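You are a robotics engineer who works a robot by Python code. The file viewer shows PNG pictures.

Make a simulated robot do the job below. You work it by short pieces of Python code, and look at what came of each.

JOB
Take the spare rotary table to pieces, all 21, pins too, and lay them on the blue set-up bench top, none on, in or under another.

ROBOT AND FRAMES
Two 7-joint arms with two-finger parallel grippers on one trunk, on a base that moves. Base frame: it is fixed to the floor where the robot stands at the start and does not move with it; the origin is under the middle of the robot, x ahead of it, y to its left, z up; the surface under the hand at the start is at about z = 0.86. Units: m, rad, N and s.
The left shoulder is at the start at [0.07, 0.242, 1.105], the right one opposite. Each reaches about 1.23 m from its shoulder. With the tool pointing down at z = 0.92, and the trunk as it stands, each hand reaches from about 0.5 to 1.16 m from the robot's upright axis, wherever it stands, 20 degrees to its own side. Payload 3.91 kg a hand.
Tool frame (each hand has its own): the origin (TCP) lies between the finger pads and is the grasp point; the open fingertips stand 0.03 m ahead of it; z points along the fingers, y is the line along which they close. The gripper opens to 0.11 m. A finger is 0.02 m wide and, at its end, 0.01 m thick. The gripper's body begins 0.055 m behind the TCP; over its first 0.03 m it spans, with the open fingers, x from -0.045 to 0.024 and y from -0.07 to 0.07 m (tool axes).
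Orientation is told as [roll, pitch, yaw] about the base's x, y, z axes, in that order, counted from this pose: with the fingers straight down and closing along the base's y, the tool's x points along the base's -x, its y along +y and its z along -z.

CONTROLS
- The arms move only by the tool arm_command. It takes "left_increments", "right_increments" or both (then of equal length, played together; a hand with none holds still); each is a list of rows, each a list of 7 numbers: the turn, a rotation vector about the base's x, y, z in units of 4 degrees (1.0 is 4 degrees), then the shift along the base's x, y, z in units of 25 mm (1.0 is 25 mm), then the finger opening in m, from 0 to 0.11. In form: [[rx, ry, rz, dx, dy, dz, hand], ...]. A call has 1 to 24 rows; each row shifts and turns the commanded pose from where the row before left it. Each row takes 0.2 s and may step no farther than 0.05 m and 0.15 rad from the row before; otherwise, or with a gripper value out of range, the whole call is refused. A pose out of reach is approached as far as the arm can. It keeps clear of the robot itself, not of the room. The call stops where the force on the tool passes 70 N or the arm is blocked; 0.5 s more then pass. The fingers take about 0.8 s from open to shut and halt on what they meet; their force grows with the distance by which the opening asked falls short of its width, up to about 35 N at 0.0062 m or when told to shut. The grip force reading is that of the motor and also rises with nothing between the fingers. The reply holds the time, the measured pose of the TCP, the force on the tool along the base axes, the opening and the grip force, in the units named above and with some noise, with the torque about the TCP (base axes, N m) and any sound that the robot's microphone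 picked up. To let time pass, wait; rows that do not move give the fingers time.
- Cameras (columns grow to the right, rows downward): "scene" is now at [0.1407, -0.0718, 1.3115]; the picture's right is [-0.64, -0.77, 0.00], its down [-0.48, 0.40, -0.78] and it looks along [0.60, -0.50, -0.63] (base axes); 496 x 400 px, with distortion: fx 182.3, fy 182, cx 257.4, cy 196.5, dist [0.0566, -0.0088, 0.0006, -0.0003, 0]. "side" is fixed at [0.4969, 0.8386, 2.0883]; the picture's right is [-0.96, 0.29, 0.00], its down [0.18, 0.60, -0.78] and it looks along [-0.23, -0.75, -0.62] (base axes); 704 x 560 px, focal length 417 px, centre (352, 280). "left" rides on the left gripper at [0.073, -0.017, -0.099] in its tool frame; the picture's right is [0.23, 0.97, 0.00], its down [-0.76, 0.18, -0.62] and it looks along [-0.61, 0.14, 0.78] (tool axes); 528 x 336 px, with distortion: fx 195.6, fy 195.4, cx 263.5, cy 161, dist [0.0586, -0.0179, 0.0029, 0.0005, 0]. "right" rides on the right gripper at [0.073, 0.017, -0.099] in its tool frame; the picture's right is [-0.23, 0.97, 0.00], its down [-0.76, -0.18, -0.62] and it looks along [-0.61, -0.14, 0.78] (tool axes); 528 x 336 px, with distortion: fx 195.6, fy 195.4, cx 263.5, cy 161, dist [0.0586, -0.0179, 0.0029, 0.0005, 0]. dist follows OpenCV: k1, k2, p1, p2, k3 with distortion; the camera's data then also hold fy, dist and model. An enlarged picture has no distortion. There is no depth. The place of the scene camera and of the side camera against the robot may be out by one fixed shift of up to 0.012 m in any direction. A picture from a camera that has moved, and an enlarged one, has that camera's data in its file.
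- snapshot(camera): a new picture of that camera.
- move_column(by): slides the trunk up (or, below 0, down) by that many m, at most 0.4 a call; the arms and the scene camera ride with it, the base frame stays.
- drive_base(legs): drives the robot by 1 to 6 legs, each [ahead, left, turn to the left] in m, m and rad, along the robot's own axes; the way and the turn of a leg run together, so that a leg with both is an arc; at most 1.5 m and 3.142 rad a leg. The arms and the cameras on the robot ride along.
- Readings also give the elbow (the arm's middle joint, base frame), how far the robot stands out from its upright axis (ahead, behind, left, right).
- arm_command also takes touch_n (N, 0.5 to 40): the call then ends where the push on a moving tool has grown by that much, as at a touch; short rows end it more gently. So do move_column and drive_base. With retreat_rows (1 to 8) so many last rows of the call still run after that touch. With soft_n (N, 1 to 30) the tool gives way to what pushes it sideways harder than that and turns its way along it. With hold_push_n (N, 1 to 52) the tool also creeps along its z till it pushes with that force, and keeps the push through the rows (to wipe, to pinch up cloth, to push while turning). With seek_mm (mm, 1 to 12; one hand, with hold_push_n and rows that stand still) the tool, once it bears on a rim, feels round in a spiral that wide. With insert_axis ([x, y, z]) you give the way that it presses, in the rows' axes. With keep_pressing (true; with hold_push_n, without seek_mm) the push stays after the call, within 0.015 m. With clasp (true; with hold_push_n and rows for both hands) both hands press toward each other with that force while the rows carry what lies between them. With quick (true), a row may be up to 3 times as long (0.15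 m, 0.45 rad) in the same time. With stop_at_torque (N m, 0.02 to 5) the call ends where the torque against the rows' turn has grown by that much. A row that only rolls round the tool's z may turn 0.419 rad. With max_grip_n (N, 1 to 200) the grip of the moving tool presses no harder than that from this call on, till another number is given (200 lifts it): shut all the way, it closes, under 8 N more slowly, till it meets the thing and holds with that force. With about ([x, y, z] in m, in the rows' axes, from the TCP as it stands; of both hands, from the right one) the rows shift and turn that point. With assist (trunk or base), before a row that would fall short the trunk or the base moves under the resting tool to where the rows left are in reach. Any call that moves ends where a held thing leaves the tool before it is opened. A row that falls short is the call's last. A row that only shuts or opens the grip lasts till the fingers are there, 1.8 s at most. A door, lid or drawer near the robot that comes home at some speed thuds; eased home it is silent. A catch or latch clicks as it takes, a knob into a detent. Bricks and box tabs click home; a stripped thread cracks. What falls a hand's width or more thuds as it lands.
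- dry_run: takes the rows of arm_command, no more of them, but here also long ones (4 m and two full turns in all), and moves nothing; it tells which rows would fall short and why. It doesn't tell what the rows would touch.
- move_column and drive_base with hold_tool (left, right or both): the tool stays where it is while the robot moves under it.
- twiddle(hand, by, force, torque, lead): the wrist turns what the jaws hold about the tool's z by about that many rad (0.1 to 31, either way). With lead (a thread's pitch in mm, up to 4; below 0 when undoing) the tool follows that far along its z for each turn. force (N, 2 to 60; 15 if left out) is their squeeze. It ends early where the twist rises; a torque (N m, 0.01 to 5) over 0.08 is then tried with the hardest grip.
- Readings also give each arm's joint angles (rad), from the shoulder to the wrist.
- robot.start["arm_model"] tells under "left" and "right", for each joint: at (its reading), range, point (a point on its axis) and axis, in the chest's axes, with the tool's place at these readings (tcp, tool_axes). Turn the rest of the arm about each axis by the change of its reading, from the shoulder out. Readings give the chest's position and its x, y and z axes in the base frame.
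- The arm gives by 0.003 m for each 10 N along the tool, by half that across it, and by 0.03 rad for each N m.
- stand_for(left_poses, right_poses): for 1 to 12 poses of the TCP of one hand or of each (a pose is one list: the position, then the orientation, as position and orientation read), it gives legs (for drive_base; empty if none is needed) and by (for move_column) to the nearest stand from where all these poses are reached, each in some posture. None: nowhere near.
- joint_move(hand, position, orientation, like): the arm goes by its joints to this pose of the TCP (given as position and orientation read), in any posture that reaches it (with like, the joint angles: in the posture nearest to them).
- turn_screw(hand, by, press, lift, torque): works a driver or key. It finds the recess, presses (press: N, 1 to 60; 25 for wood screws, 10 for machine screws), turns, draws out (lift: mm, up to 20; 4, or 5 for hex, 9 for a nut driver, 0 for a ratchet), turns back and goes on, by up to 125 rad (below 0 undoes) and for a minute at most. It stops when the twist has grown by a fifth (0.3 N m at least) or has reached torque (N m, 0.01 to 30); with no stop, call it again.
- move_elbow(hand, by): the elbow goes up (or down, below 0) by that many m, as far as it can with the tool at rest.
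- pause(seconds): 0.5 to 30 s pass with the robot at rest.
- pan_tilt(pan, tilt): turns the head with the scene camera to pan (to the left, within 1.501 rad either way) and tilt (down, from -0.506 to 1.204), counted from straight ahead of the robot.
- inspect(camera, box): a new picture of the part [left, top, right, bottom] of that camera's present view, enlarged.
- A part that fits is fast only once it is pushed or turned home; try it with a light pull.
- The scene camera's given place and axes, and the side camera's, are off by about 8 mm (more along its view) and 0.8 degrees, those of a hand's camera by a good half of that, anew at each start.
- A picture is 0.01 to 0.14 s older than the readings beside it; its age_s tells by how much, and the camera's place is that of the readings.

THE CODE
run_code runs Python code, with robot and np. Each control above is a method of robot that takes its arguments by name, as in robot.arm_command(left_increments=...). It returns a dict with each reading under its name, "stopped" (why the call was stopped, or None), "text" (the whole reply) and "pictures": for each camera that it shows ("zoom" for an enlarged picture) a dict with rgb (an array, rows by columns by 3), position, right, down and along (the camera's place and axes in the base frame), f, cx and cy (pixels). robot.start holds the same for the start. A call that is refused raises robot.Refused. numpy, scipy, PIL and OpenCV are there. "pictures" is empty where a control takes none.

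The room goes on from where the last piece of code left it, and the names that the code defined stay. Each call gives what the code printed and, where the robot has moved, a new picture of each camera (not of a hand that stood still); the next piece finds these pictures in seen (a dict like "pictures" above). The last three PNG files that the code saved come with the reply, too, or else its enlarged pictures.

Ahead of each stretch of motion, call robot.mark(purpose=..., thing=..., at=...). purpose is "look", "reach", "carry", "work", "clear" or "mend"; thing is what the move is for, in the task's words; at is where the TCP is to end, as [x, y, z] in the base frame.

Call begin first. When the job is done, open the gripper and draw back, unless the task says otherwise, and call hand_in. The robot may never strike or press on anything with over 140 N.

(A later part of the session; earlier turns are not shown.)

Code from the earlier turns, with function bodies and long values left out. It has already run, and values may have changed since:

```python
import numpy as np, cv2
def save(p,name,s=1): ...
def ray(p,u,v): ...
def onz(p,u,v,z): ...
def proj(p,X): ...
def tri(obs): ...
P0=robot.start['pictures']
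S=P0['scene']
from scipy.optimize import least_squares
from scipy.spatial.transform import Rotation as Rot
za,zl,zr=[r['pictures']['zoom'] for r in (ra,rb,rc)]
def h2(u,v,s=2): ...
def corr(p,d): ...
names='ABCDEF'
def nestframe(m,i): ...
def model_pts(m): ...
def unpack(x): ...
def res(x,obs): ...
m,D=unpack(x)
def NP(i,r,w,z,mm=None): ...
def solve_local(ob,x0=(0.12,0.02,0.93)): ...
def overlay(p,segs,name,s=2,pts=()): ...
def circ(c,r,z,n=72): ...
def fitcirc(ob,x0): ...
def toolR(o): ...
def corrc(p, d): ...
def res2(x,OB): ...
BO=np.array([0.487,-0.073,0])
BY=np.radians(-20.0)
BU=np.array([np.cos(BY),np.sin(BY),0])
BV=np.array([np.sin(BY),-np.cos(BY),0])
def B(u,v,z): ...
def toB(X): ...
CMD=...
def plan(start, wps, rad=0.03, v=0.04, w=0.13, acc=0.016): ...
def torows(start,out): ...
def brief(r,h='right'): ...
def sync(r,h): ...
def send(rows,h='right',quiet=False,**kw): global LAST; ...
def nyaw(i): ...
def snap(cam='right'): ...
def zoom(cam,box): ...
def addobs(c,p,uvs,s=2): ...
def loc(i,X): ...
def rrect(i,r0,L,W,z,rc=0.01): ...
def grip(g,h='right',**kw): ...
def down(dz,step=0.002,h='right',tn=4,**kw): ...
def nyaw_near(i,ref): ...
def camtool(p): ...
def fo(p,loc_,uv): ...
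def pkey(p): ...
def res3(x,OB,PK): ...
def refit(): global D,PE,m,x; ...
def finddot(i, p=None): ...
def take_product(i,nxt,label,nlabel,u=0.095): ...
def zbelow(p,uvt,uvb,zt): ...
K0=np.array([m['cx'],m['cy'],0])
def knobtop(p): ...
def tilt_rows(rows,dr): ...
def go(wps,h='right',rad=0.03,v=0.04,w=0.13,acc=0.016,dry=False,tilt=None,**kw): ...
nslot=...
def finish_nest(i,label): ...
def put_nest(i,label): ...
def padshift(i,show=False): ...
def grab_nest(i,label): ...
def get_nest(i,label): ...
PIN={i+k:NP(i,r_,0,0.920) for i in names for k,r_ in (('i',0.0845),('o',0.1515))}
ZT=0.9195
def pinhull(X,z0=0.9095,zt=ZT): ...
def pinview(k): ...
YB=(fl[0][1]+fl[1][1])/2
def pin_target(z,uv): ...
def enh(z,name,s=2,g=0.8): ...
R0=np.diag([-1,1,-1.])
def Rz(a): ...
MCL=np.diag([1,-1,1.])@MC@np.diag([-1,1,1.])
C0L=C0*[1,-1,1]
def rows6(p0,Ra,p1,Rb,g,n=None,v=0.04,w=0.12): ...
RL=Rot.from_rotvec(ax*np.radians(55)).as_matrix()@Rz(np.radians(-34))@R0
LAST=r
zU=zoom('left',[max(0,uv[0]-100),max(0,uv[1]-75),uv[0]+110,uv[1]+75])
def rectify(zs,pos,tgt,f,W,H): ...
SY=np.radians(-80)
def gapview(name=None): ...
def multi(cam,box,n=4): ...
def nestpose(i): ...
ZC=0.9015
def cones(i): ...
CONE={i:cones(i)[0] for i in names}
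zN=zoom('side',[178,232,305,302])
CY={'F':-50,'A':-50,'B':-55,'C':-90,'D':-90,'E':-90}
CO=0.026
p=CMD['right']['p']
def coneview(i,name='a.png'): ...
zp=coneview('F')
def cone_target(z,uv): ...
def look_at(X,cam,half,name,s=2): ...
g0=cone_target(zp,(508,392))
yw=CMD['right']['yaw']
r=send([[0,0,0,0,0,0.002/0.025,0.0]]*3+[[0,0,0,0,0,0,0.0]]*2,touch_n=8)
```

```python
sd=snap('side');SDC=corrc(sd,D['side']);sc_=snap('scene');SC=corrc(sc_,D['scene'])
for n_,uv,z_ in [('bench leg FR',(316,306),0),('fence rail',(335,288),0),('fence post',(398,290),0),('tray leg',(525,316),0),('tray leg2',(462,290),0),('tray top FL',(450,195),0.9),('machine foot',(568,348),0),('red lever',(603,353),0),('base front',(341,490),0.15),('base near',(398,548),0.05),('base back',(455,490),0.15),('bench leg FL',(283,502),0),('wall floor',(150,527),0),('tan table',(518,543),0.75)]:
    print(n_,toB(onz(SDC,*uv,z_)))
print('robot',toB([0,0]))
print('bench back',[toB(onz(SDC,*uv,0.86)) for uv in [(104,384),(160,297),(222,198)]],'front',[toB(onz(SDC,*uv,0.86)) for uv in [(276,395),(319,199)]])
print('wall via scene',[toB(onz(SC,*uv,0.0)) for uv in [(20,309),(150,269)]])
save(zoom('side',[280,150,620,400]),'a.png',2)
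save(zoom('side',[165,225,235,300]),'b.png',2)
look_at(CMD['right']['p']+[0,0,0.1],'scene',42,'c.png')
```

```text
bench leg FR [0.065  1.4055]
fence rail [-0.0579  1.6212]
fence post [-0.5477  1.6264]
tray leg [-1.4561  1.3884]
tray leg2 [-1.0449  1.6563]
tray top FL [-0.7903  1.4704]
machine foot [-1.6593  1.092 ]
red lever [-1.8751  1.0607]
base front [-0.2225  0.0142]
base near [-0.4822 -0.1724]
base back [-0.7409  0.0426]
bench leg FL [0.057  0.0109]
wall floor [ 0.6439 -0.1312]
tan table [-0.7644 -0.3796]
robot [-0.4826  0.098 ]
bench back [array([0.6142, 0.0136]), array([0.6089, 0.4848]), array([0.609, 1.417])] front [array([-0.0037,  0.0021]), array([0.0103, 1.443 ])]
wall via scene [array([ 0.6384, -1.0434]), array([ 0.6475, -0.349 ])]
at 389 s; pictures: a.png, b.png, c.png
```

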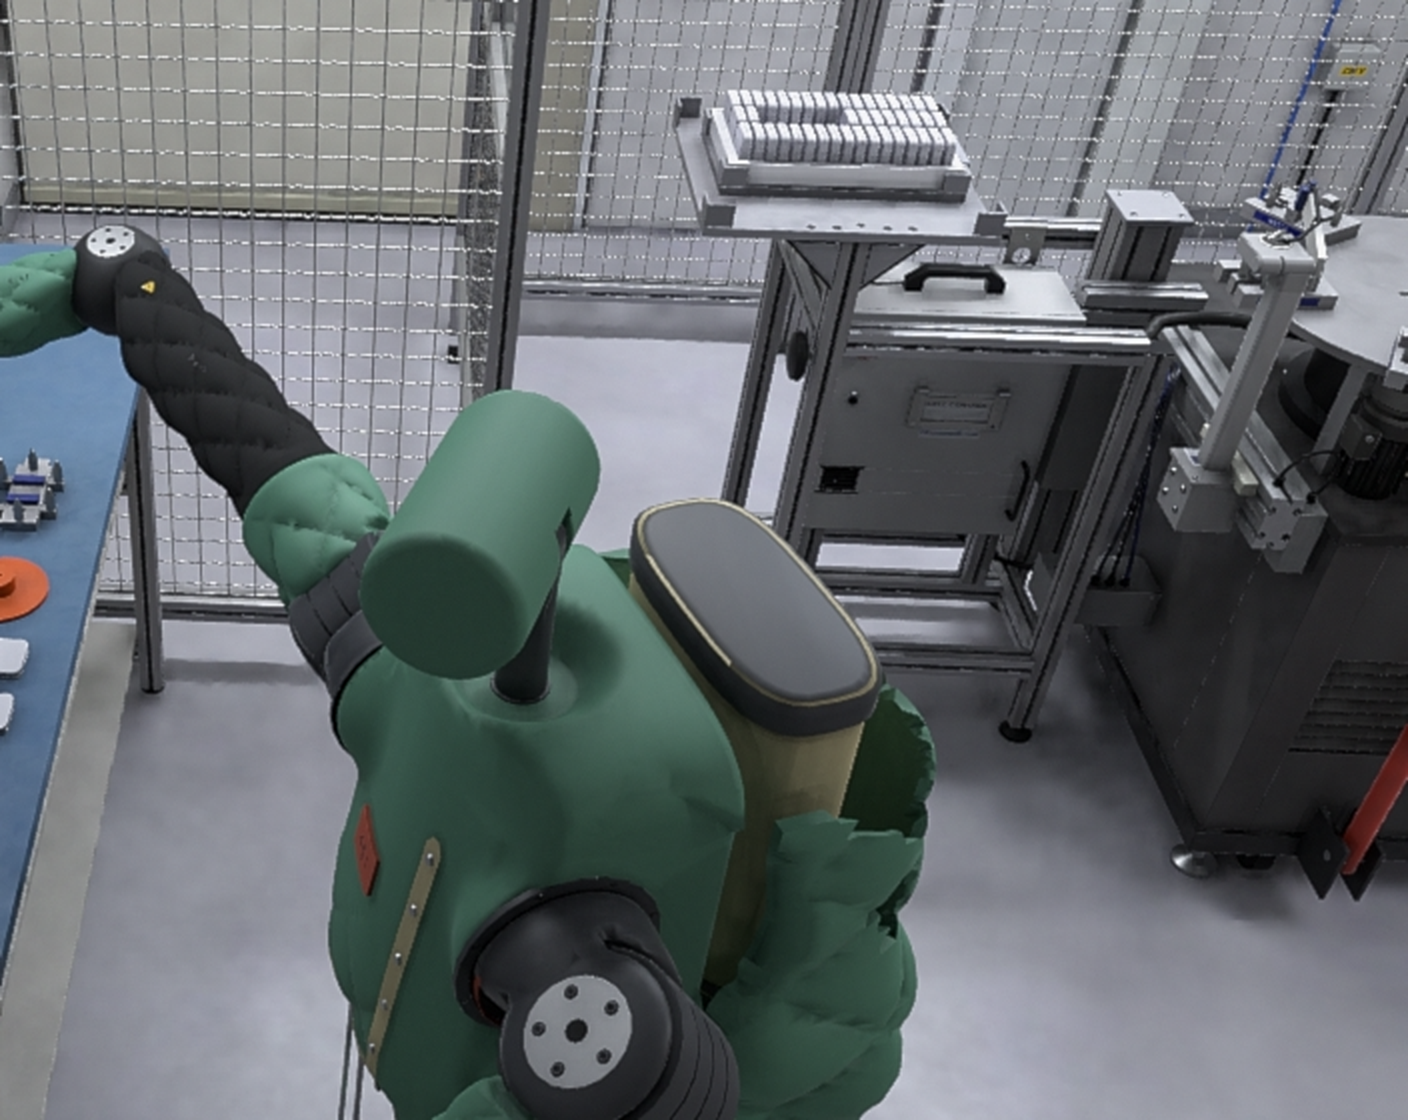

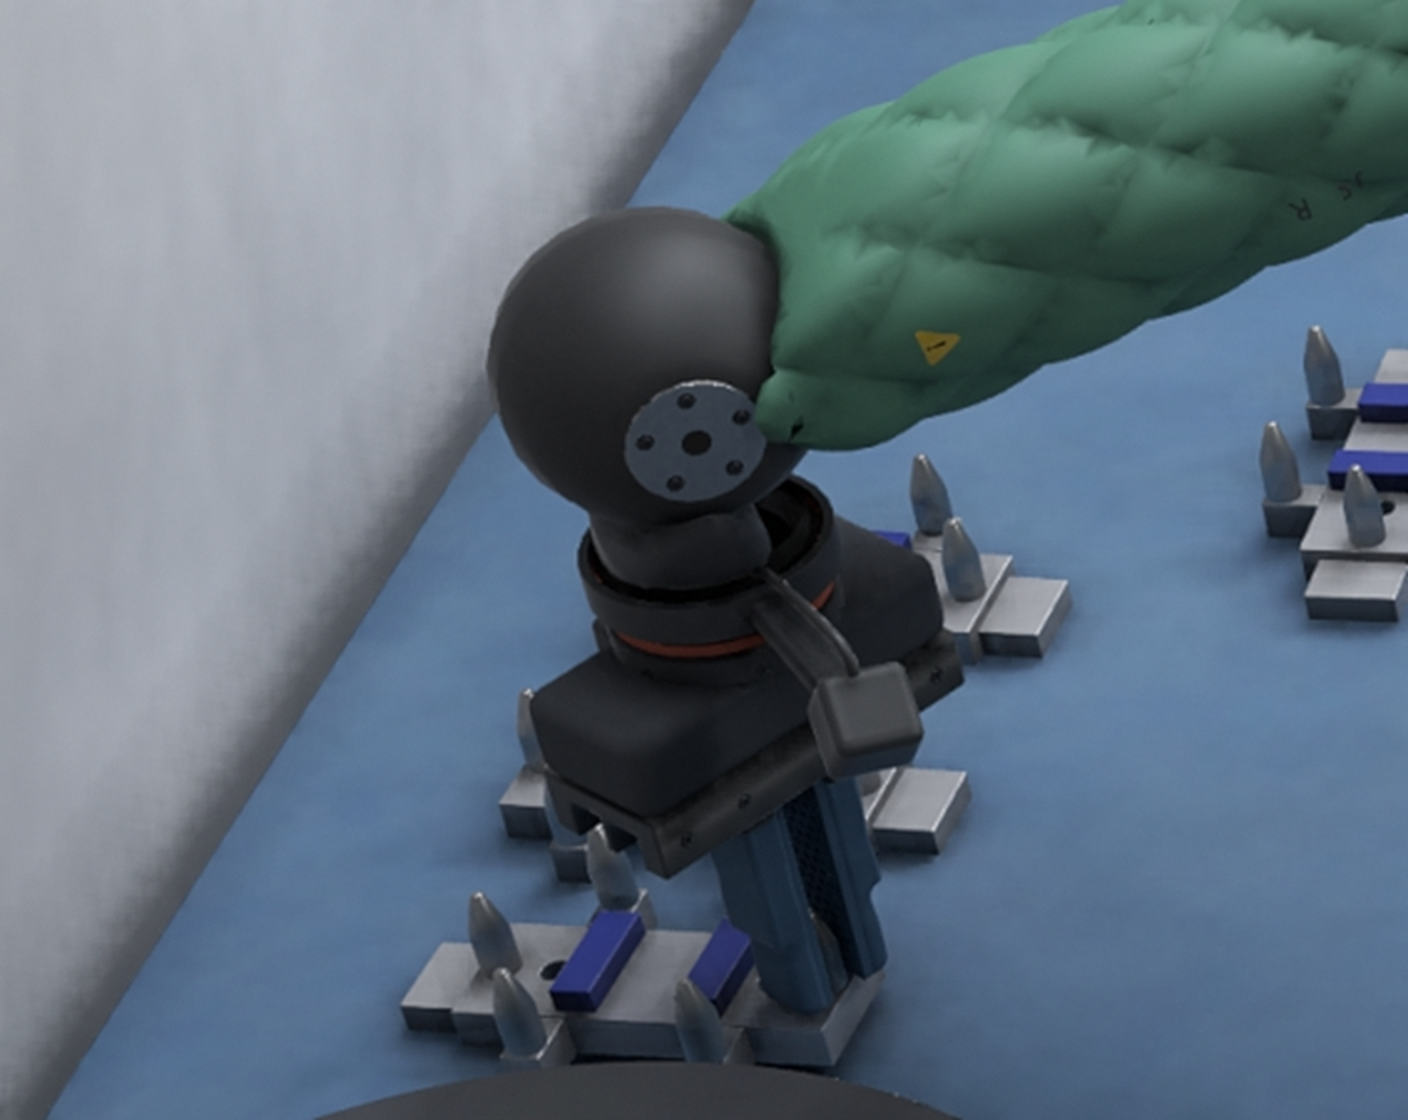

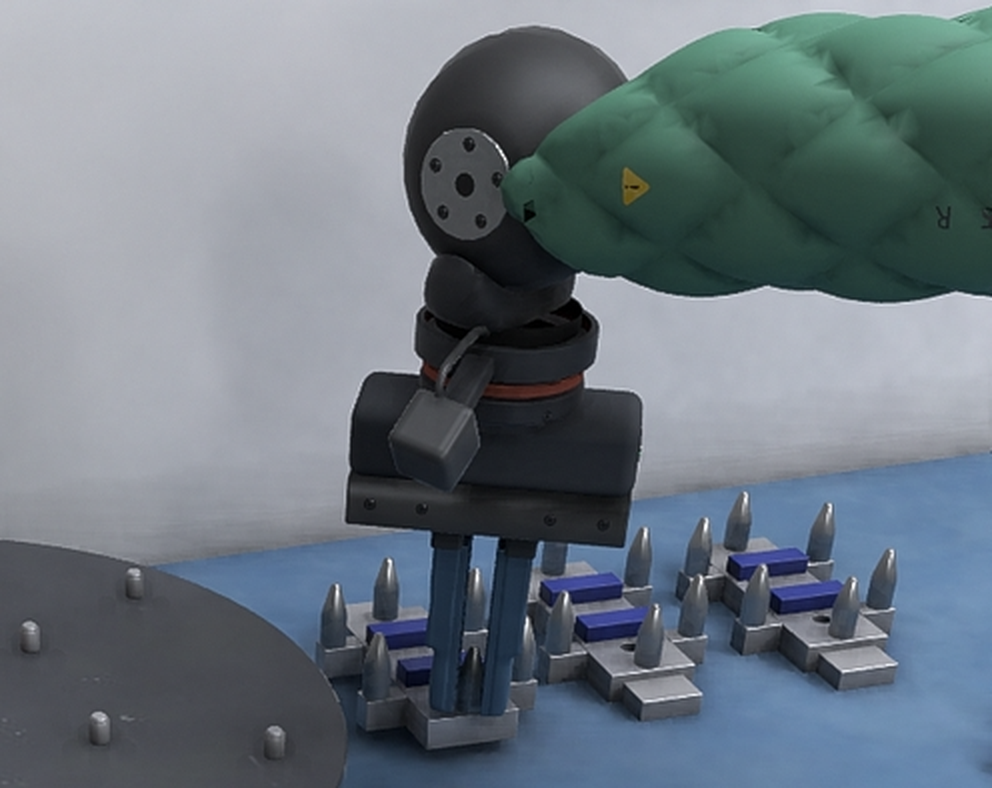

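```python
import time
def gbox(g):
    bx=[]
    for s in(-1,1):
        bx.append(((0,s*(g/2+.005),.019),(.01,.005,.011)));bx.append(((0,s*(g/2+.008),-.0235),(.0105,.008,.0315)))
    bx.append(((-.0105,0,-.082),(.0345,.071,.027)))
    return bx
def gsph(h): return [((0.082,0.019 if h=='right' else -0.019,-0.11),0.027),((0.055,0.01 if h=='right' else -0.01,-0.125),0.015),((0,0,-0.128),0.045),((0,0,-0.197),0.056)]
def boxpts(c_,hs,sp=0.012):
    ax_=[np.linspace(-a,a,max(2,int(np.ceil(2*a/sp))+1)) for a in hs];G=np.stack(np.meshgrid(*ax_,indexing='ij'),-1).reshape(-1,3)
    on=(np.abs(np.abs(G)-hs)<1e-9).sum(1)>=1;return G[on]+c_
_GP={}
def gpts(h,g):
    if (h,g) not in _GP:
        P_=[np.c_[q,np.zeros(len(q))] for q in (boxpts(np.array(c_),np.array(hs)) for c_,hs in gbox(g))]+[np.array([[*c_,r_]]) for c_,r_ in gsph(h)]
        _GP[h,g]=np.vstack(P_)
    return _GP[h,g]
def sdbox(P_,c_,hs):
    q=np.abs(P_-c_)-hs;return np.linalg.norm(np.maximum(q,0),axis=1)+np.minimum(q.max(1),0)
def sdgrip(X,h,g,t,R):
    L=(X-t)@R;return np.min([sdbox(L,np.array(c_),np.array(hs)) for c_,hs in gbox(g)]+[np.linalg.norm(L-c_,axis=1)-r_ for c_,r_ in gsph(h)],0)
def world(h,g,t,R): P_=gpts(h,g);return P_[:,:3]@R.T+t,P_[:,3]
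NPOS={i:nestpose(i) for i in names}
def obst(skip=None):
    O=[]
    for i in names:
        c_,e,t=NPOS[i]
        for j,(r_,w) in enumerate([(m['ro'],0),(m['ri'],0),(m['r1'],m['w']),(m['r1'],-m['w']),(m['r2'],m['w']),(m['r2'],-m['w'])]):
            if (i,j)==skip: continue
            for zz,rr in((0.879,.006),(0.887,.006),(0.894,.004),(0.899,.0025)): O.append([*(c_+e*(r_-0.118)+t*w)[:2],zz,rr])
    for k in PIN: O.append([*PIN[k][:2],0.916,0.005])
    for zz in(0.93,0.95): O.append([m['cx'],m['cy'],zz,0.005])
    O.append([*B(0.1,0.62,0)[:2],0.865,0.026])
    return np.array(O)
def envclear(h,g,t,R,O):
    X,rad=world(h,g,t,R);far=gpts(h,g)[:,2]<0.0
    dw=(0.635-(X-BO)@BU-rad).min()
    q=np.c_[np.hypot(X[:,0]-m['cx'],X[:,1]-m['cy'])-0.18,X[:,2]-0.91];dd=(np.linalg.norm(np.maximum(q,0),axis=1)+np.minimum(q.max(1),0)-rad).min()
    db=(X[:,2]-rad-0.882)[far].min();do=(sdgrip(O[:,:3],h,g,t,R)-O[:,3]).min()
    return np.array([dw,dd,db,do])
def handclear(a,b):
    X,rad=world(*a);d1=(sdgrip(X,*b)-rad).min();X,rad=world(*b);return min(d1,(sdgrip(X,*a)-rad).min())
def leanR(az,th,under):
    # az: bench azimuth (from +u toward +v) to which the wrist leans
    d=np.cos(az)*BU+np.sin(az)*BV;z=-d*np.sin(th)+np.array([0,0,-np.cos(th)]);xx=d*np.cos(th)+np.array([0,0,-np.sin(th)])
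    if not under: xx=-xx
    return np.stack([xx,np.cross(z,xx),z],1),d
def tcp_for(corner,az,th,under):
    R,d=leanR(az,th,under);return corner-R@np.array([0.01 if under else -0.01,0,0.03]),R
def pull_pose(i,az,th,under,X=None):
    X=NPOS[i][0]+NPOS[i][1]*(m['ro']-0.118) if X is None else X
    R,d=leanR(az,th,under);s=0.003+0.007*max(0,1-th/np.radians(25))
    return tcp_for(np.r_[X[:2],0.8752]+d*s,az,th,under)
def hold_pose(i,az,th,under,r_=0.0995,w=0,z=0.881):
    c_,e,t=NPOS[i];return tcp_for(np.r_[(c_+e*(r_-0.118)+t*w)[:2],z],az,th,under)
ROLE={'A':'right','B':'right','C':'right','F':'left','D':'left','E':'left'};other={'left':'right','right':'left'}
RES={};t0=time.time()
for i in names:
    hp=ROLE[i];hh=other[hp];O=obst((i,0));O2=obst();cp=[];ch=[]
    for az in np.radians(np.arange(-180,180,22.5)):
        for th in np.radians([0,15,25,30,35,42]):
            for un in (True,False):
                t,R=pull_pose(i,az,th,un);e_=envclear(hp,0.024,t,R,O)
                if (e_>[0.02,0.012,0.012,0.004]).all(): cp.append((az,th,un,t,R,e_))
                if th>0.3:
                    t,R=hold_pose(i,az,th,un);e_=envclear(hh,0.0,t,R,O2)
                    if (e_>[0.02,0.012,0.012,0.005]).all(): ch.append((az,th,un,t,R,e_))
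    RES[i]=(cp,ch);print(i,len(cp),len(ch),time.time()-t0)
```

```text
A 107 113 0.24760079383850098
B 108 114 0.4758880138397217
C 175 128 0.6225318908691406
D 175 128 0.8167057037353516
E 176 128 0.988182783126831
F 165 93 1.1563777923583984
at 389 s; pictures: none, as the robot has not moved
```

```python
AM=robot.start['arm_model']
def fk(h,q):
    a=AM[h];R=np.eye(3);T=np.zeros(3);pts=[]
    for k in range(7):
        p_=np.array(a['point'][k]);pts.append(R@p_+T);ax_=np.array(a['axis'][k]);Rk=Rot.from_rotvec(ax_/np.linalg.norm(ax_)*(q[k]-a['at'][k])).as_matrix()
        T=R@(p_-Rk@p_)+T;R=R@Rk
    return R@np.array(a['tcp'])+T,R@np.array(a['tool_axes']).T,np.array(pts)
ch_=np.array(LAST['chest axes']).T;t_,R_,pts=fk('right',LAST['right_joint angles']);print(ch_@t_+LAST['chest position'],LAST['right_position'],ch_@pts[3]+LAST['chest position'],LAST['right_elbow'])
STAND=(-0.42,0.66);DZ=0.2
def chestpose(): 
    R=Rz(BY);return B(*STAND,1.105+DZ)+R@[0.01,-0.004,0],R
def ik(h,t,R,q0=None,cp=None):
    cpos,cR=cp or chestpose();tl=cR.T@(t-cpos);Rl=cR.T@R;rg=np.array(AM[h]['range']);mid=rg.mean(1);hw=(rg[:,1]-rg[:,0])/2
    best=None
    for q7 in((-2,0,2) if q0 is None else (q0[6],)):
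        s0=np.array([0.3,1.2,0.0,1.5,-1.4,1.4,q7]) if q0 is None else np.clip(q0,rg[:,0]+.01,rg[:,1]-.01)
        def f(q):
            p_,R_,_=fk(h,q);return np.r_[(p_-tl)*100,Rot.from_matrix(R_@Rl.T).as_rotvec()*30,0.3*((q-mid)/hw)**3]
        s=least_squares(f,s0,bounds=(rg[:,0],rg[:,1]),max_nfev=40)
        if best is None or s.cost<best.cost: best=s
    q=best.x;return q,np.linalg.norm(best.fun[:6]),np.min(np.minimum(q-rg[:,0],rg[:,1]-q)),cR@fk(h,q)[2][3]+cpos
def wrap(a): return (a+np.pi)%(2*np.pi)-np.pi
for i in names:
    hp=ROLE[i];hh=other[hp];cp,ch=RES[i];out=[]
    side={'left':-np.pi/2,'right':np.pi/2}
    for a in cp:
        if a[1]>0 and abs(wrap(a[0]-side[hp]))>1.6: continue
        for b in ch:
            if abs(wrap(b[0]-side[hh]))>1.3: continue
            if a[1]>0 and abs(wrap(a[0]-b[0]))<1.9: continue
            c1=handclear((hp,0.024,a[3],a[4]),(hh,0.0,b[3],b[4]))
            if c1>0.018: out.append((min(c1,0.035)+0.5*min(0.02,a[5][1:].min(),b[5][1:].min())-0.004*(a[1]+b[1]),c1,a,b))
    out.sort(key=lambda o:-o[0]);print(i,hp,'pulls',len(out))
    for s_,c1,a,b in out[:7]: print('   c %.3f'%c1,'pull',np.degrees(a[:2]).round(),a[2],a[5].round(3),'hold',np.degrees(b[:2]).round(),b[2],b[5].round(3))
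    RES[i+'p']=out
```

```text
[ 0.6781 -0.6932  0.9195] [0.6835, -0.6969, 0.9116] [ 0.1877 -0.7662  1.1869] [0.1859, -0.7671, 1.1894]
A right pulls 101
   c 0.026 pull [90. 25.] False [0.039 0.174 0.022 0.014] hold [-112.   42.] True [0.12  0.026 0.023 0.01 ]
   c 0.026 pull [90. 25.] False [0.039 0.174 0.022 0.014] hold [-112.   42.] False [0.126 0.068 0.023 0.01 ]
   c 0.026 pull [90. 30.] True [0.039 0.175 0.021 0.011] hold [-112.   42.] False [0.126 0.068 0.023 0.01 ]
   c 0.026 pull [90. 30.] False [0.039 0.175 0.021 0.011] hold [-112.   42.] True [0.12  0.026 0.023 0.01 ]
   c 0.026 pull [90. 30.] False [0.039 0.175 0.021 0.011] hold [-112.   42.] False [0.126 0.068 0.023 0.01 ]
   c 0.025 pull [90. 30.] False [0.039 0.175 0.021 0.011] hold [-158.   35.] False [0.15  0.08  0.025 0.011]
   c 0.025 pull [90. 30.] False [0.039 0.175 0.021 0.011] hold [-112.   35.] True [0.115 0.041 0.025 0.01 ]
B right pulls 111
   c 0.026 pull [90. 25.] False [0.039 0.273 0.022 0.014] hold [-112.   42.] True [0.12  0.122 0.023 0.01 ]
   c 0.026 pull [90. 25.] False [0.039 0.273 0.022 0.014] hold [-112.   42.] False [0.126 0.147 0.023 0.01 ]
   c 0.026 pull [90. 30.] True [0.039 0.274 0.021 0.011] hold [-112.   42.] False [0.126 0.147 0.023 0.01 ]
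   c 0.026 pull [90. 30.] False [0.039 0.274 0.021 0.011] hold [-112.   42.] True [0.12  0.122 0.023 0.01 ]
   c 0.026 pull [90. 30.] False [0.039 0.274 0.021 0.011] hold [-112.   42.] False [0.126 0.147 0.023 0.01 ]
   c 0.025 pull [90. 30.] False [0.039 0.274 0.021 0.011] hold [-158.   35.] False [0.15  0.179 0.025 0.011]
   c 0.025 pull [90. 30.] False [0.039 0.274 0.021 0.011] hold [-112.   35.] True [0.115 0.133 0.025 0.01 ]
C right pulls 1692
   c 0.040 pull [-90.   0.] False [0.264 0.372 0.026 0.01 ] hold [-90.  42.] True [0.264 0.191 0.023 0.009]
   c 0.040 pull [90.  0.] True [0.264 0.372 0.026 0.01 ] hold [-90.  42.] True [0.264 0.191 0.023 0.009]
   c 0.035 pull [68. 15.] True [0.248 0.369 0.024 0.01 ] hold [-112.   30.] True [0.267 0.243 0.027 0.012]
   c 0.035 pull [112.  15.] True [0.26  0.39  0.024 0.01 ] hold [-68.  30.] True [0.238 0.2   0.027 0.012]
   c 0.040 pull [90. 15.] True [0.264 0.393 0.024 0.009] hold [-90.  30.] True [0.264 0.21  0.027 0.015]
   c 0.036 pull [68. 15.] True [0.248 0.369 0.024 0.01 ] hold [-112.   35.] True [0.271 0.236 0.025 0.011]
   c 0.036 pull [68. 15.] True [0.248 0.369 0.024 0.01 ] hold [-112.   35.] False [0.277 0.233 0.025 0.011]
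D left pulls 1692
   c 0.040 pull [-90.   0.] True [0.364 0.262 0.026 0.01 ] hold [90. 42.] True [0.364 0.381 0.023 0.009]
   c 0.040 pull [90.  0.] False [0.364 0.262 0.026 0.01 ] hold [90. 42.] True [0.364 0.381 0.023 0.009]
   c 0.035 pull [-68.  15.] True [0.348 0.211 0.024 0.01 ] hold [112.  30.] True [0.367 0.381 0.027 0.012]
   c 0.035 pull [-112.   15.] True [0.36  0.259 0.024 0.01 ] hold [68. 30.] True [0.338 0.355 0.027 0.012]
   c 0.040 pull [-90.  15.] True [0.364 0.231 0.024 0.009] hold [90. 30.] True [0.364 0.378 0.027 0.015]
   c 0.036 pull [-112.   15.] True [0.36  0.259 0.024 0.01 ] hold [68. 35.] True [0.332 0.362 0.025 0.011]
   c 0.036 pull [-112.   15.] True [0.36  0.259 0.024 0.01 ] hold [68. 35.] False [0.328 0.373 0.025 0.011]
E left pulls 1692
   c 0.040 pull [-90.   0.] True [0.464 0.317 0.026 0.01 ] hold [90. 42.] True [0.464 0.423 0.023 0.009]
   c 0.040 pull [90.  0.] False [0.464 0.317 0.026 0.01 ] hold [90. 42.] True [0.464 0.423 0.023 0.009]
   c 0.035 pull [-68.  15.] True [0.448 0.262 0.024 0.01 ] hold [112.  30.] True [0.467 0.423 0.027 0.012]
   c 0.035 pull [-112.   15.] True [0.46  0.303 0.024 0.01 ] hold [68. 30.] True [0.438 0.39  0.027 0.012]
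   c 0.040 pull [-90.  15.] True [0.464 0.289 0.024 0.009] hold [90. 30.] True [0.464 0.411 0.027 0.015]
   c 0.036 pull [-112.   15.] True [0.46  0.303 0.024 0.01 ] hold [68. 35.] True [0.432 0.396 0.025 0.011]
   c 0.036 pull [-112.   15.] True [0.46  0.303 0.024 0.01 ] hold [68. 35.] False [0.428 0.405 0.025 0.011]
F left pulls 358
   c 0.035 pull [-158.   42.] True [0.216 0.019 0.017 0.011] hold [22. 25.] True [0.03  0.063 0.028 0.014]
   c 0.035 pull [-158.   42.] True [0.216 0.019 0.017 0.011] hold [22. 25.] False [0.03  0.063 0.028 0.014]
   c 0.035 pull [-180.   30.] True [0.221 0.034 0.021 0.009] hold [22. 25.] False [0.03  0.063 0.028 0.014]
   c 0.035 pull [-180.   30.] False [0.202 0.028 0.021 0.009] hold [22. 25.] True [0.03  0.063 0.028 0.014]
   c 0.034 pull [-158.   35.] True [0.215 0.027 0.02  0.011] hold [22. 25.] True [0.03  0.063 0.028 0.014]
   c 0.034 pull [-158.   35.] True [0.215 0.027 0.02  0.011] hold [22. 25.] False [0.03  0.063 0.028 0.014]
   c 0.034 pull [-158.   35.] False [0.209 0.015 0.02  0.011] hold [22. 25.] True [0.03  0.063 0.028 0.014]
at 389 s; pictures: none, as the robot has not moved
```

```python
OBS={i:(obst((i,0)),obst()) for i in names}
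def poses(i,L,Rr):
    o={'left':L,'right':Rr};hp=ROLE[i];hh=other[hp]
    return {hp:(0.024,*pull_pose(i,*o[hp])),hh:(0.0,*hold_pose(i,*o[hh]))}
def envok(h,o):
    w=[]
    for i in names:
        if ROLE[i]==h: t,R=pull_pose(i,*o);w.append(envclear(h,0.024,t,R,OBS[i][0]))
        else: t,R=hold_pose(i,*o);w.append(envclear(h,0.0,t,R,OBS[i][1]))
    return np.array(w)
Ls=[(np.radians(a),np.radians(t),u) for a in range(-160,-79,10) for t in(25,30,35,40) for u in(True,False)]
Rs=[(np.radians(a),np.radians(t),u) for a in range(40,121,10) for t in(25,30,35,40) for u in(True,False)]
lim=[0.02,0.010,0.012,0.005]
Ls=[(o,envok('left',o)) for o in Ls];Rs=[(o,envok('right',o)) for o in Rs]
Ls=[(o,e.min(0)) for o,e in Ls if (e>lim).all()];Rs=[(o,e.min(0)) for o,e in Rs if (e>lim).all()];print(len(Ls),len(Rs))
out=[]
for L,el in Ls:
    for Rr,er in Rs:
        cs=[]
        for i in 'AF':
            P_=poses(i,L,Rr);cs.append(handclear(('left',*P_['left']),('right',*P_['right'])))
        out.append((min(cs),cs,L,Rr,el,er))
out.sort(key=lambda o:-o[0])
for c1,cs,L,Rr,el,er in out[:14]: print(np.round(cs,3),'L',np.degrees(L[:2]).round(),L[2],el.round(3),'R',np.degrees(Rr[:2]).round(),Rr[2],er.round(3))
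```

```text
45 34
[0.026 0.031] L [-120.   35.] True [0.12  0.012 0.02  0.005] R [80. 30.] False [0.023 0.064 0.021 0.007]
[0.025 0.03 ] L [-130.   35.] True [0.127 0.013 0.02  0.008] R [80. 30.] False [0.023 0.064 0.021 0.007]
[0.025 0.026] L [-130.   35.] False [0.139 0.015 0.02  0.008] R [80. 30.] True [0.026 0.064 0.021 0.007]
[0.026 0.025] L [-120.   35.] True [0.12  0.012 0.02  0.005] R [80. 25.] False [0.024 0.063 0.022 0.009]
[0.025 0.033] L [-140.   40.] True [0.143 0.018 0.018 0.006] R [80. 30.] False [0.023 0.064 0.021 0.007]
[0.025 0.028] L [-120.   35.] True [0.12  0.012 0.02  0.005] R [90. 35.] False [0.039 0.063 0.02  0.008]
[0.025 0.027] L [-120.   35.] False [0.128 0.015 0.02  0.005] R [90. 35.] True [0.039 0.063 0.02  0.008]
[0.025 0.027] L [-140.   35.] True [0.137 0.026 0.02  0.007] R [80. 30.] False [0.023 0.064 0.021 0.007]
[0.025 0.028] L [-140.   35.] False [0.144 0.015 0.02  0.007] R [80. 30.] True [0.026 0.064 0.021 0.007]
[0.025 0.027] L [-140.   35.] False [0.144 0.015 0.02  0.007] R [80. 30.] False [0.023 0.064 0.021 0.007]
[0.025 0.03 ] L [-140.   40.] True [0.143 0.018 0.018 0.006] R [90. 35.] False [0.039 0.063 0.02  0.008]
[0.024 0.026] L [-120.   35.] False [0.128 0.015 0.02  0.005] R [90. 35.] False [0.039 0.063 0.02  0.008]
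[0.024 0.025] L [-80.  35.] True [0.094 0.012 0.02  0.01 ] R [100.  40.] False [0.046 0.064 0.018 0.007]
[0.026 0.024] L [-120.   35.] False [0.128 0.015 0.02  0.005] R [80. 30.] True [0.026 0.064 0.021 0.007]
at 389 s; pictures: none, as the robot has not moved
```

```python
for L,Rr in [((-138,35,False),(85,32,False)),((-110,35,True),(85,32,False))]:
    L=(np.radians(L[0]),np.radians(L[1]),L[2]);Rr=(np.radians(Rr[0]),np.radians(Rr[1]),Rr[2])
    print(envok('left',L).min(0),envok('right',Rr).min(0))
    for i in names:
        P_=poses(i,L,Rr);hp=ROLE[i];hh=other[hp]
        cs=[handclear((hp,0.024,P_[hp][1]+[0,0,dz],P_[hp][2]),(hh,*P_[hh])) for dz in(0,0.015,0.03,0.045)]
        s=''
        for h in('left','right'):
            q,e_,mg,el=ik(h,*P_[h][1:]);s+=' | %s err %.2f marg %.2f q %s elbow %s %.2f'%(h[0],e_,mg,q.round(1),toB(el).round(2),el[2])
        print(i,np.round(cs,3),s)
```

```text
[0.1434 0.0148 0.0195 0.0078] [0.0304 0.0635 0.0205 0.0075]
A [0.025 0.028 0.031 0.032]  | l err 0.00 marg 0.75 q [ 1.2  0.6 -1.5  1.6 -2.1  0.9  0.4] elbow [0.08 0.14] 1.13 | r err 0.00 marg 0.73 q [ 1.2  0.3 -1.4  1.1 -1.4  1.1 -1.1] elbow [0.15 1.04] 1.14
B [0.025 0.028 0.031 0.032]  | l err 0.00 marg 0.70 q [ 1.2  0.5 -1.6  1.6 -2.2  0.9  0.5] elbow [0.13 0.21] 1.14 | r err 0.00 marg 0.86 q [ 1.2  0.5 -1.4  1.1 -1.3  1.2 -1.1] elbow [0.12 1.11] 1.15
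C [0.031 0.031 0.034 0.039]  | l err 0.00 marg 0.46 q [ 1.2  0.4 -1.6  1.9 -2.4  1.   0.9] elbow [0.12 0.22] 1.12 | r err 0.01 marg 0.71 q [ 0.9  0.9 -1.1  1.8 -1.5  1.2 -0.9] elbow [-0.06  1.31] 1.10
D [0.028 0.029 0.033 0.039]  | l err 0.00 marg 0.33 q [ 1.1  0.6 -1.6  2.1 -2.5  1.2  0.9] elbow [0.07 0.16] 1.08 | r err 0.01 marg 0.47 q [ 0.9  1.  -1.2  2.  -1.7  1.1 -0.7] elbow [-0.08  1.32] 1.10
E [0.028 0.029 0.033 0.039]  | l err 0.00 marg 0.20 q [ 1.   0.6 -1.7  2.3 -2.7  1.3  1.1] elbow [0.07 0.16] 1.07 | r err 0.01 marg 0.26 q [ 0.7  1.  -1.1  2.3 -1.8  1.1 -0.6] elbow [-0.14  1.35] 1.08
F [0.029 0.029 0.029 0.025]  | l err 0.00 marg 0.71 q [ 1.   0.8 -1.3  1.8 -2.1  0.9  0.3] elbow [-0.    0.05] 1.10 | r err 0.00 marg 0.66 q [ 1.2  0.3 -1.5  1.2 -1.5  1.1 -0.9] elbow [0.16 1.01] 1.14
[0.114  0.0116 0.0195 0.0023] [0.0304 0.0635 0.0205 0.0075]
A [0.026 0.026 0.03  0.033]  | l err 0.00 marg 0.33 q [ 0.9  0.5 -1.   1.5 -1.9  1.2  2.7] elbow [0.04 0.18] 1.02 | r err 0.00 marg 0.73 q [ 1.2  0.3 -1.4  1.1 -1.4  1.1 -1.1] elbow [0.15 1.04] 1.14
B [0.026 0.026 0.03  0.033]  | l err 0.00 marg 0.27 q [ 0.9  0.3 -0.9  1.5 -2.   1.2  2.7] elbow [0.06 0.27] 0.98 | r err 0.00 marg 0.86 q [ 1.2  0.5 -1.4  1.1 -1.3  1.2 -1.1] elbow [0.12 1.11] 1.15
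C [0.039 0.039 0.045 0.051]  | l err 0.00 marg 0.26 q [ 1.6  0.4 -2.1  1.8 -1.9  0.5 -2.7] elbow [0.16 0.24] 1.29 | r err 0.01 marg 0.71 q [ 0.9  0.9 -1.1  1.8 -1.5  1.2 -0.9] elbow [-0.06  1.31] 1.10
D [0.034 0.035 0.042 0.049]  | l err 0.00 marg 0.42 q [ 1.5  0.6 -2.   2.1 -2.2  0.7 -2.6] elbow [0.13 0.16] 1.25 | r err 0.01 marg 0.47 q [ 0.9  1.  -1.2  2.  -1.7  1.1 -0.7] elbow [-0.08  1.32] 1.10
E [0.034 0.035 0.042 0.049]  | l err 0.01 marg 0.27 q [ 1.3  0.6 -1.8  2.2 -2.4  0.9 -2.5] elbow [0.09 0.14] 1.16 | r err 0.01 marg 0.26 q [ 0.7  1.  -1.1  2.3 -1.8  1.1 -0.6] elbow [-0.14  1.35] 1.08
F [0.028 0.028 0.027 0.019]  | l err 0.00 marg 0.36 q [ 0.8  0.7 -1.   1.7 -1.8  1.1  2.6] elbow [-0.02  0.08] 1.03 | r err 0.00 marg 0.66 q [ 1.2  0.3 -1.5  1.2 -1.5  1.1 -0.9] elbow [0.16 1.01] 1.14
at 389 s; pictures: none, as the robot has not moved
```

```python
LO=(np.radians(-138),np.radians(35),False);RO=(np.radians(85),np.radians(32),False);ORI={'left':LO,'right':RO};STAND=(-0.47,0.66)
def eul(R): return Rot.from_matrix(R@R0.T).as_euler('xyz')
print(eul(RL),LAST['left_orientation'])
print('cabinet corner',tri([(P0['left'],372,92),(S,8,364)]))
robot.mark(purpose='clear',thing='end pin of the first nest',at=[*map(float,CMD['right']['p'][:2]),0.985])
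r=send([[0,0,0,0,0,-0.002/0.025,0.0]]*3)
r=grip(0.026)
r=go([(np.r_[CMD['right']['p'][:2],0.985],CMD['right']['yaw'],0.026)],v=0.03)
robot.mark(purpose='reach',thing='first nest, with both hands',at=list(map(float,B(0.30,0.28,1.06))))
r=robot.move_column(by=0.2,hold_tool='right');LAST=r;print(r['text'])
tW=B(0.30,0.28,1.06);RW=leanR(*LO)[0]
cpn=(np.array(r['chest position']),np.array(r['chest axes']).T)
q1,e_,mg,el=ik('left',tW,RW,cp=cpn);print(q1,e_,mg,toB(el),el[2]);print(ik('left',tW,RW))
q0=np.array(r['left_joint angles'])
for s_ in np.linspace(0,1,9):
    t_,R_,pts=fk('left',q0+(q1-q0)*s_);t_=cpn[1]@t_+cpn[0];R_=cpn[1]@R_;X,rad=world('left',0.024,t_,R_)
    print(toB(t_).round(3),round(t_[2],3),'low',(X[:,2]-rad).min().round(3),'umax',((X-BO)@BU+rad).max().round(3),'elbow',(cpn[1]@pts[3]+cpn[0]).round(2))
```

```text
[-0.9041 -0.383  -0.4057] [-0.903, -0.377, -0.405]
cabinet corner (array([1.0739, 0.6858, 0.0946]), [np.float64(0.007747242417340117), np.float64(0.0077472424173404995)])
t 390.3 pos [0.6842, -0.6981, 0.9056] ori [0.001, 0.003, -0.876] F [1.3, 1.2, 0.3] T [0.01, -0.06, 0.01] w 0.0103 gf 34.9 stop None []
t 390.8 pos [0.684, -0.6978, 0.9053] ori [0.001, 0.003, -0.876] F [-0.1, -0.8, 0.8] T [-0.02, 0.0, 0.02] w 0.0263 gf 0.0 stop None []
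t 392.2 pos [0.6845, -0.6963, 0.9859] ori [0.001, 0.003, -0.876] F [-0.8, 0.7, 1.1] T [0.01, -0.03, 0.02] w 0.0263 gf 0.0 stop None []
time_s: 395.9
left_position: [0.8943, -0.0969, 1.0479]
left_orientation: [-0.903, -0.377, -0.405]
left_force: [-0.1, -0.3, -0.6]
left_wrist_torque: [-0.02, 0.03, 0.02]
left_gripper_width: 0.0399
left_grip_force: 0.1
left_joint angles: [0.983, 0.271, -0.831, 1.337, -1.52, 1.302, -2.988]
left_elbow: [0.5233, 0.3616, 1.035]
right_position: [0.6852, -0.6981, 0.9836]
right_orientation: [0.001, 0.003, -0.876]
right_force: [-0.8, -0.3, -0.2]
right_wrist_torque: [-0.05, 0.01, 0.02]
right_gripper_width: 0.0263
right_grip_force: 0.1
right_joint angles: [-0.946, 1.829, 0.569, 1.642, -1.44, 1.164, -2.039]
right_elbow: [0.2172, -0.7575, 1.3741]
trunk travel left (down, up): [-0.752, 0.188]
robot x, y, heading: [0.0016, 0.0007, -0.001]
stands out: [0.979, 0.27, 0.455, 0.847]
chest position: [0.0125, -0.0056, 1.3065]
chest axes: [[1.0, 0.0001, -0.0094], [0.0, 1.0, 0.0043], [0.0094, -0.0043, 0.9999]]
head pan, tilt: [-0.689, 0.668]
[ 1.4765 -0.0897 -1.6436  1.5169 -2.0176  0.9885  0.6495] 0.0014642156150388437 0.3117615382735414 [ 0.0335 -0.2564] 1.2533582165076367
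(array([ 0.9624,  1.1846, -1.0103,  1.9187, -1.7321,  1.0324, -0.0792]), np.float64(0.00518844390639128), np.float64(0.5945963088511781), array([0.3277, 0.0616, 1.1877]))
[ 0.383 -0.118] 1.059 low 1.022 umax 0.438 elbow [0.53 0.36 1.03]
[ 0.387 -0.052] 1.071 low 1.034 umax 0.421 elbow [0.55 0.33 1.06]
[0.385 0.01 ] 1.081 low 1.043 umax 0.439 elbow [0.56 0.31 1.08]
[0.378 0.069] 1.087 low 1.049 umax 0.444 elbow [0.58 0.28 1.11]
[0.367 0.123] 1.09 low 1.052 umax 0.434 elbow [0.59 0.26 1.14]
[0.353 0.172] 1.089 low 1.052 umax 0.412 elbow [0.6  0.23 1.17]
[0.336 0.214] 1.083 low 1.048 umax 0.387 elbow [0.6  0.21 1.19]
[0.318 0.251] 1.073 low 1.041 umax 0.366 elbow [0.61 0.18 1.22]
[0.3  0.28] 1.06 low 1.03 umax 0.343 elbow [0.61 0.16 1.25]
at 396 s; pictures: scene, right, left, side
```

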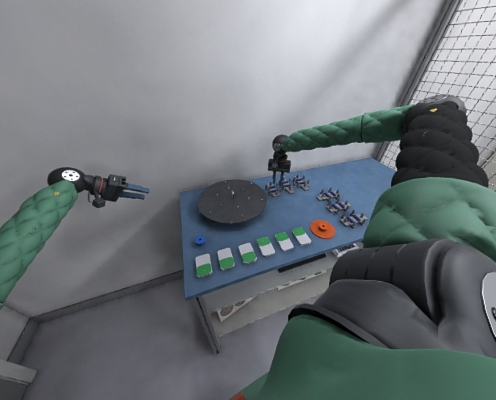

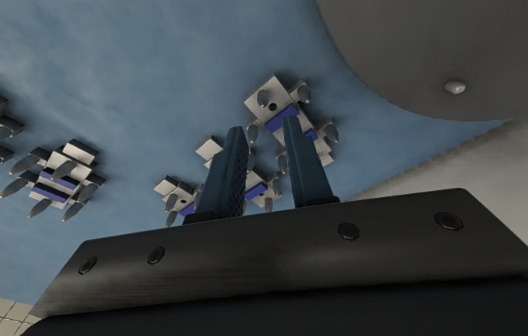

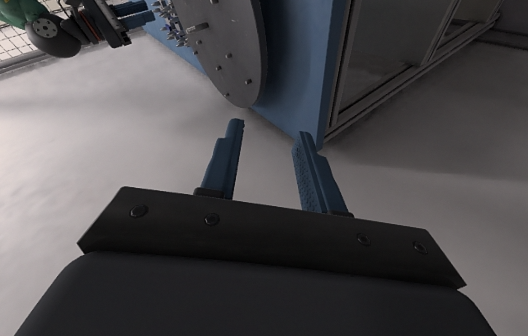

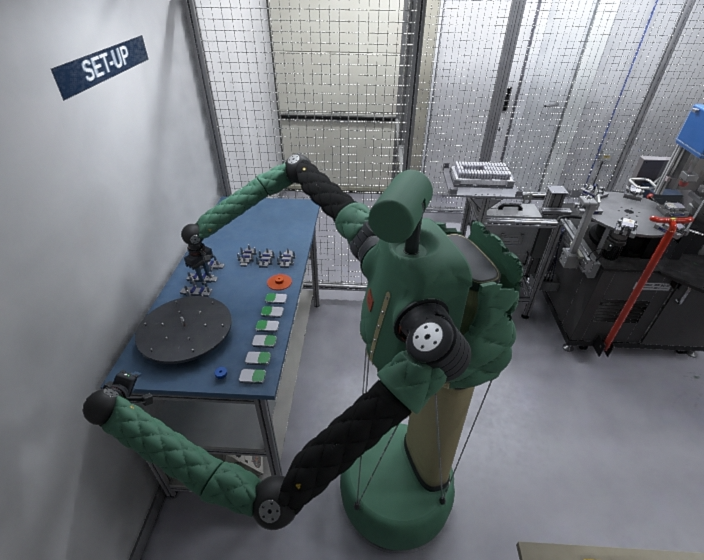

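```python
r=robot.joint_move(hand='left',position=list(map(float,tW)),orientation=list(map(float,eul(RW))),like=list(map(float,q1)));LAST=r
brief(r,'left');print(r['left_joint angles'],toB(r['left_elbow']),r['left_elbow'][2],eul(RW),tW)
tg=B(*STAND,0)[:2]-np.array(r['robot x, y, heading'][:2]);print(tg,Rz(-BY)[:2,:2]@tg)
```

```text
t 401.9 pos [0.6738, -0.4397, 1.0599] ori [-0.001, 0.61, 2.059] F [-0.3, 0.4, 0.2] T [-0.03, -0.02, 0.02] w 0.0399 gf 0.1 stop None []
[1.475, -0.077, -1.621, 1.548, -2.035, 1.012, 0.661] [ 0.0299 -0.2636] 1.2491 [0.     0.6109 2.0595] [ 0.6731 -0.4387  1.06  ]
[-0.182  -0.5331] [ 0.0113 -0.5632]
at 402 s; pictures: scene, left, side
```

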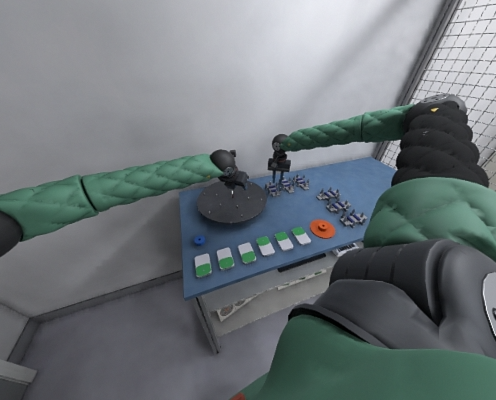

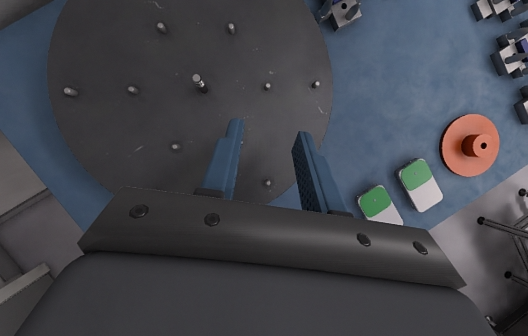

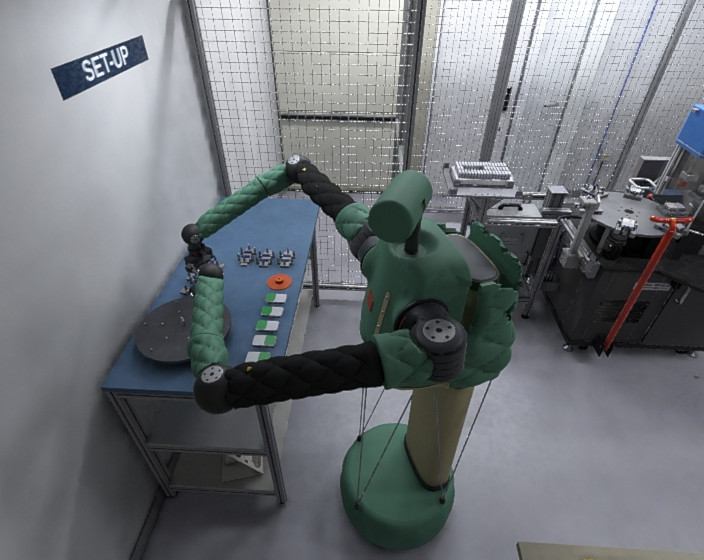

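```python
def camtoolL(p):
    Bc=np.stack([p['right'],p['down'],p['along']],1);U,_,Vt=np.linalg.svd(Bc);R=U@Vt@MCL.T
    return np.array(p['position'])-R@C0L,R
zl1=zoom('left',[50,0,350,200]);zl2=zoom('left',[210,105,330,181])
t,R=camtoolL(zl2);FT=[t+R@np.array([sx*0.01,sy*0.02,0.03]) for sx in(1,-1) for sy in(-1,1)]
overlay(corrc(zl1,D['left']),[],'a.png',2,[np.r_[PIN[k][:2],ZT] for k in PIN]+[K0+[0,0,0.954]]);overlay(corrc(zl2,D['left']),[],'b.png',2,FT)
print(D['left'])
```

```text
[-0.     -0.0009 -0.0062  0.0033 -0.005   0.0015]
at 402 s; pictures: a.png, b.png
```

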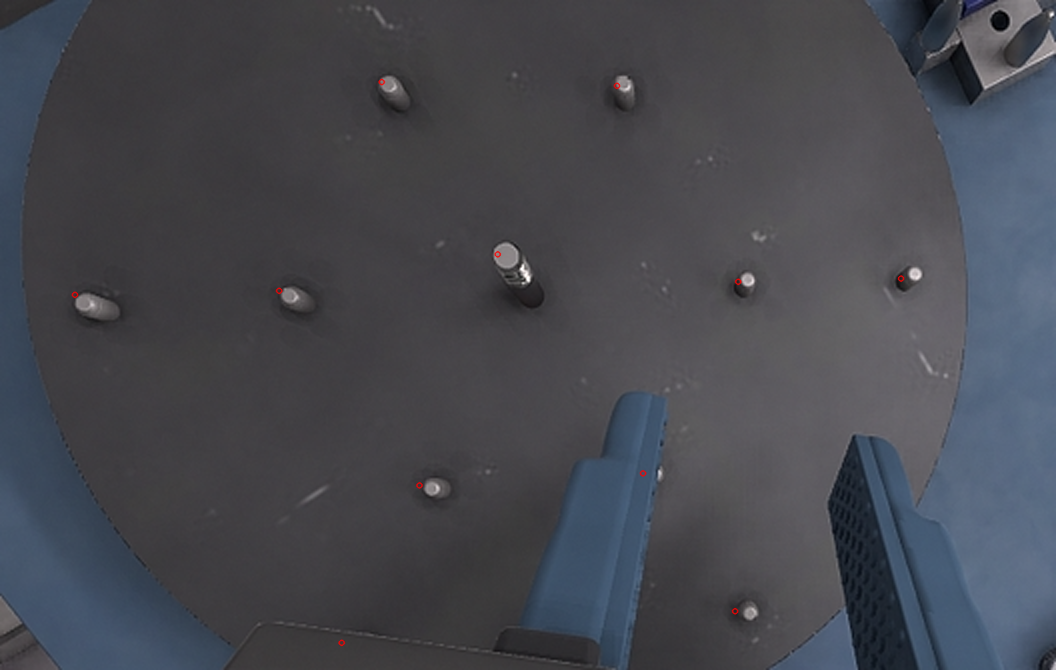

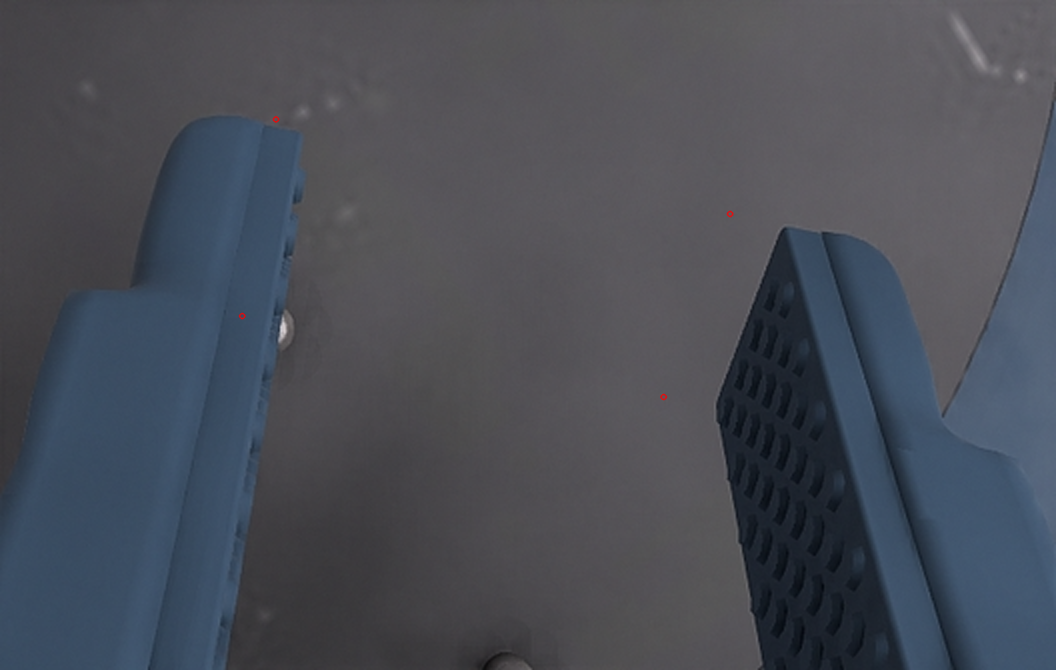

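```python
cand=[np.r_[PIN[k][:2],ZT] for k in PIN]+[K0+[0,0,0.954]];pr=proj(corrc(zl1,D['left']),cand)
LOB=[(zl1,cand[np.argmin(np.linalg.norm(pr-h2(*uv),axis=1))],h2(*uv),0) for uv in [(390,85),(622,84),(86,302),(289,295),(747,279),(914,274),(432,488),(750,611),(506,255)]]
LOB+=[(zU,K0+[0,0,0.954],h2(294,371),1),(zl,model_pts(m)['F'],h2(159,36),2)]
LF=[(zl2,FT[0],h2(303,133)),(zl2,FT[1],h2(785,226)),(zl2,FT[3],h2(716,410))]
def fl_(x):
    E=x[6:].reshape(-1,6);r=[]
    for p,X,uv,k in LOB: r+=list((proj(corr(corrc(p,x[:6]),E[k]),X)[0]-uv)/p['f']/0.002)
    for p,X,uv in LF: r+=list((proj(corrc(p,x[:6]),X)[0]-uv)/p['f']/0.003)
    return np.r_[r,x[:3]/0.005,x[3:6]/0.006,(E/[.0015,.0015,.0015,.002,.002,.002]).ravel()]
s=least_squares(fl_,np.zeros(24));DL=s.x[:6];print(DL,s.x[6:].reshape(-1,6),s.fun[:28].round(1));D['left']=DL
robot.mark(purpose='reach',thing='the nests, with both hands',at=list(map(float,tW)))
r=robot.drive_base(legs=[[0,0,float(BY+0.001)],[0.011,-0.563,0]],hold_tool='both');LAST=r;print(r['text'])
```

```text
[-0.0026 -0.0034 -0.0019 -0.0015 -0.0132  0.0094] [[-0.0003  0.001   0.0027  0.0003 -0.0016 -0.0023]
 [ 0.0016 -0.0001  0.0004 -0.0003  0.0002  0.0013]
 [ 0.0009 -0.0003  0.0005 -0.0004 -0.0006  0.0004]] [-1.1 -1.   1.8 -0.4  0.2  0.  -0.1  0.1  1.   0.4 -1.  -0.1 -0.8  0.4
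 -1.2  0.4  1.   0.5  0.   0.4 -0.1  0.2  1.8 -0.4 -0.9 -0.5 -1.1  0.2]
time_s: 406.7
left_position: [0.671, -0.4387, 1.06]
left_orientation: [-0.002, 0.61, 2.059]
left_force: [0.3, -1.0, -0.4]
left_wrist_torque: [0.0, 0.0, 0.03]
left_gripper_width: 0.0399
left_grip_force: 0.0
left_joint angles: [1.487, 0.45, -1.625, 1.857, -2.11, 1.045, 0.81]
left_elbow: [0.6672, 0.1596, 1.26]
right_position: [0.6841, -0.698, 0.9835]
right_orientation: [-0.001, 0.005, -0.878]
right_force: [0.5, -0.5, -0.4]
right_wrist_torque: [0.02, -0.02, -0.01]
right_gripper_width: 0.0263
right_grip_force: 0.1
right_joint angles: [-1.129, 2.545, 0.562, 1.491, -1.042, 0.915, -2.089]
right_elbow: [0.2648, -0.7271, 1.4744]
trunk travel left (down, up): [-0.75, 0.19]
robot x, y, heading: [-0.0208, -0.0617, -0.351]
stands out: [0.951, 0.27, 0.515, 0.632]
chest position: [-0.0094, -0.0703, 1.3036]
chest axes: [[0.94, -0.341, -0.0113], [0.341, 0.9401, 0.003], [0.0096, -0.0067, 0.9999]]
head pan, tilt: [-0.689, 0.668]
cut short: leg 2
at 407 s; pictures: scene, side
```

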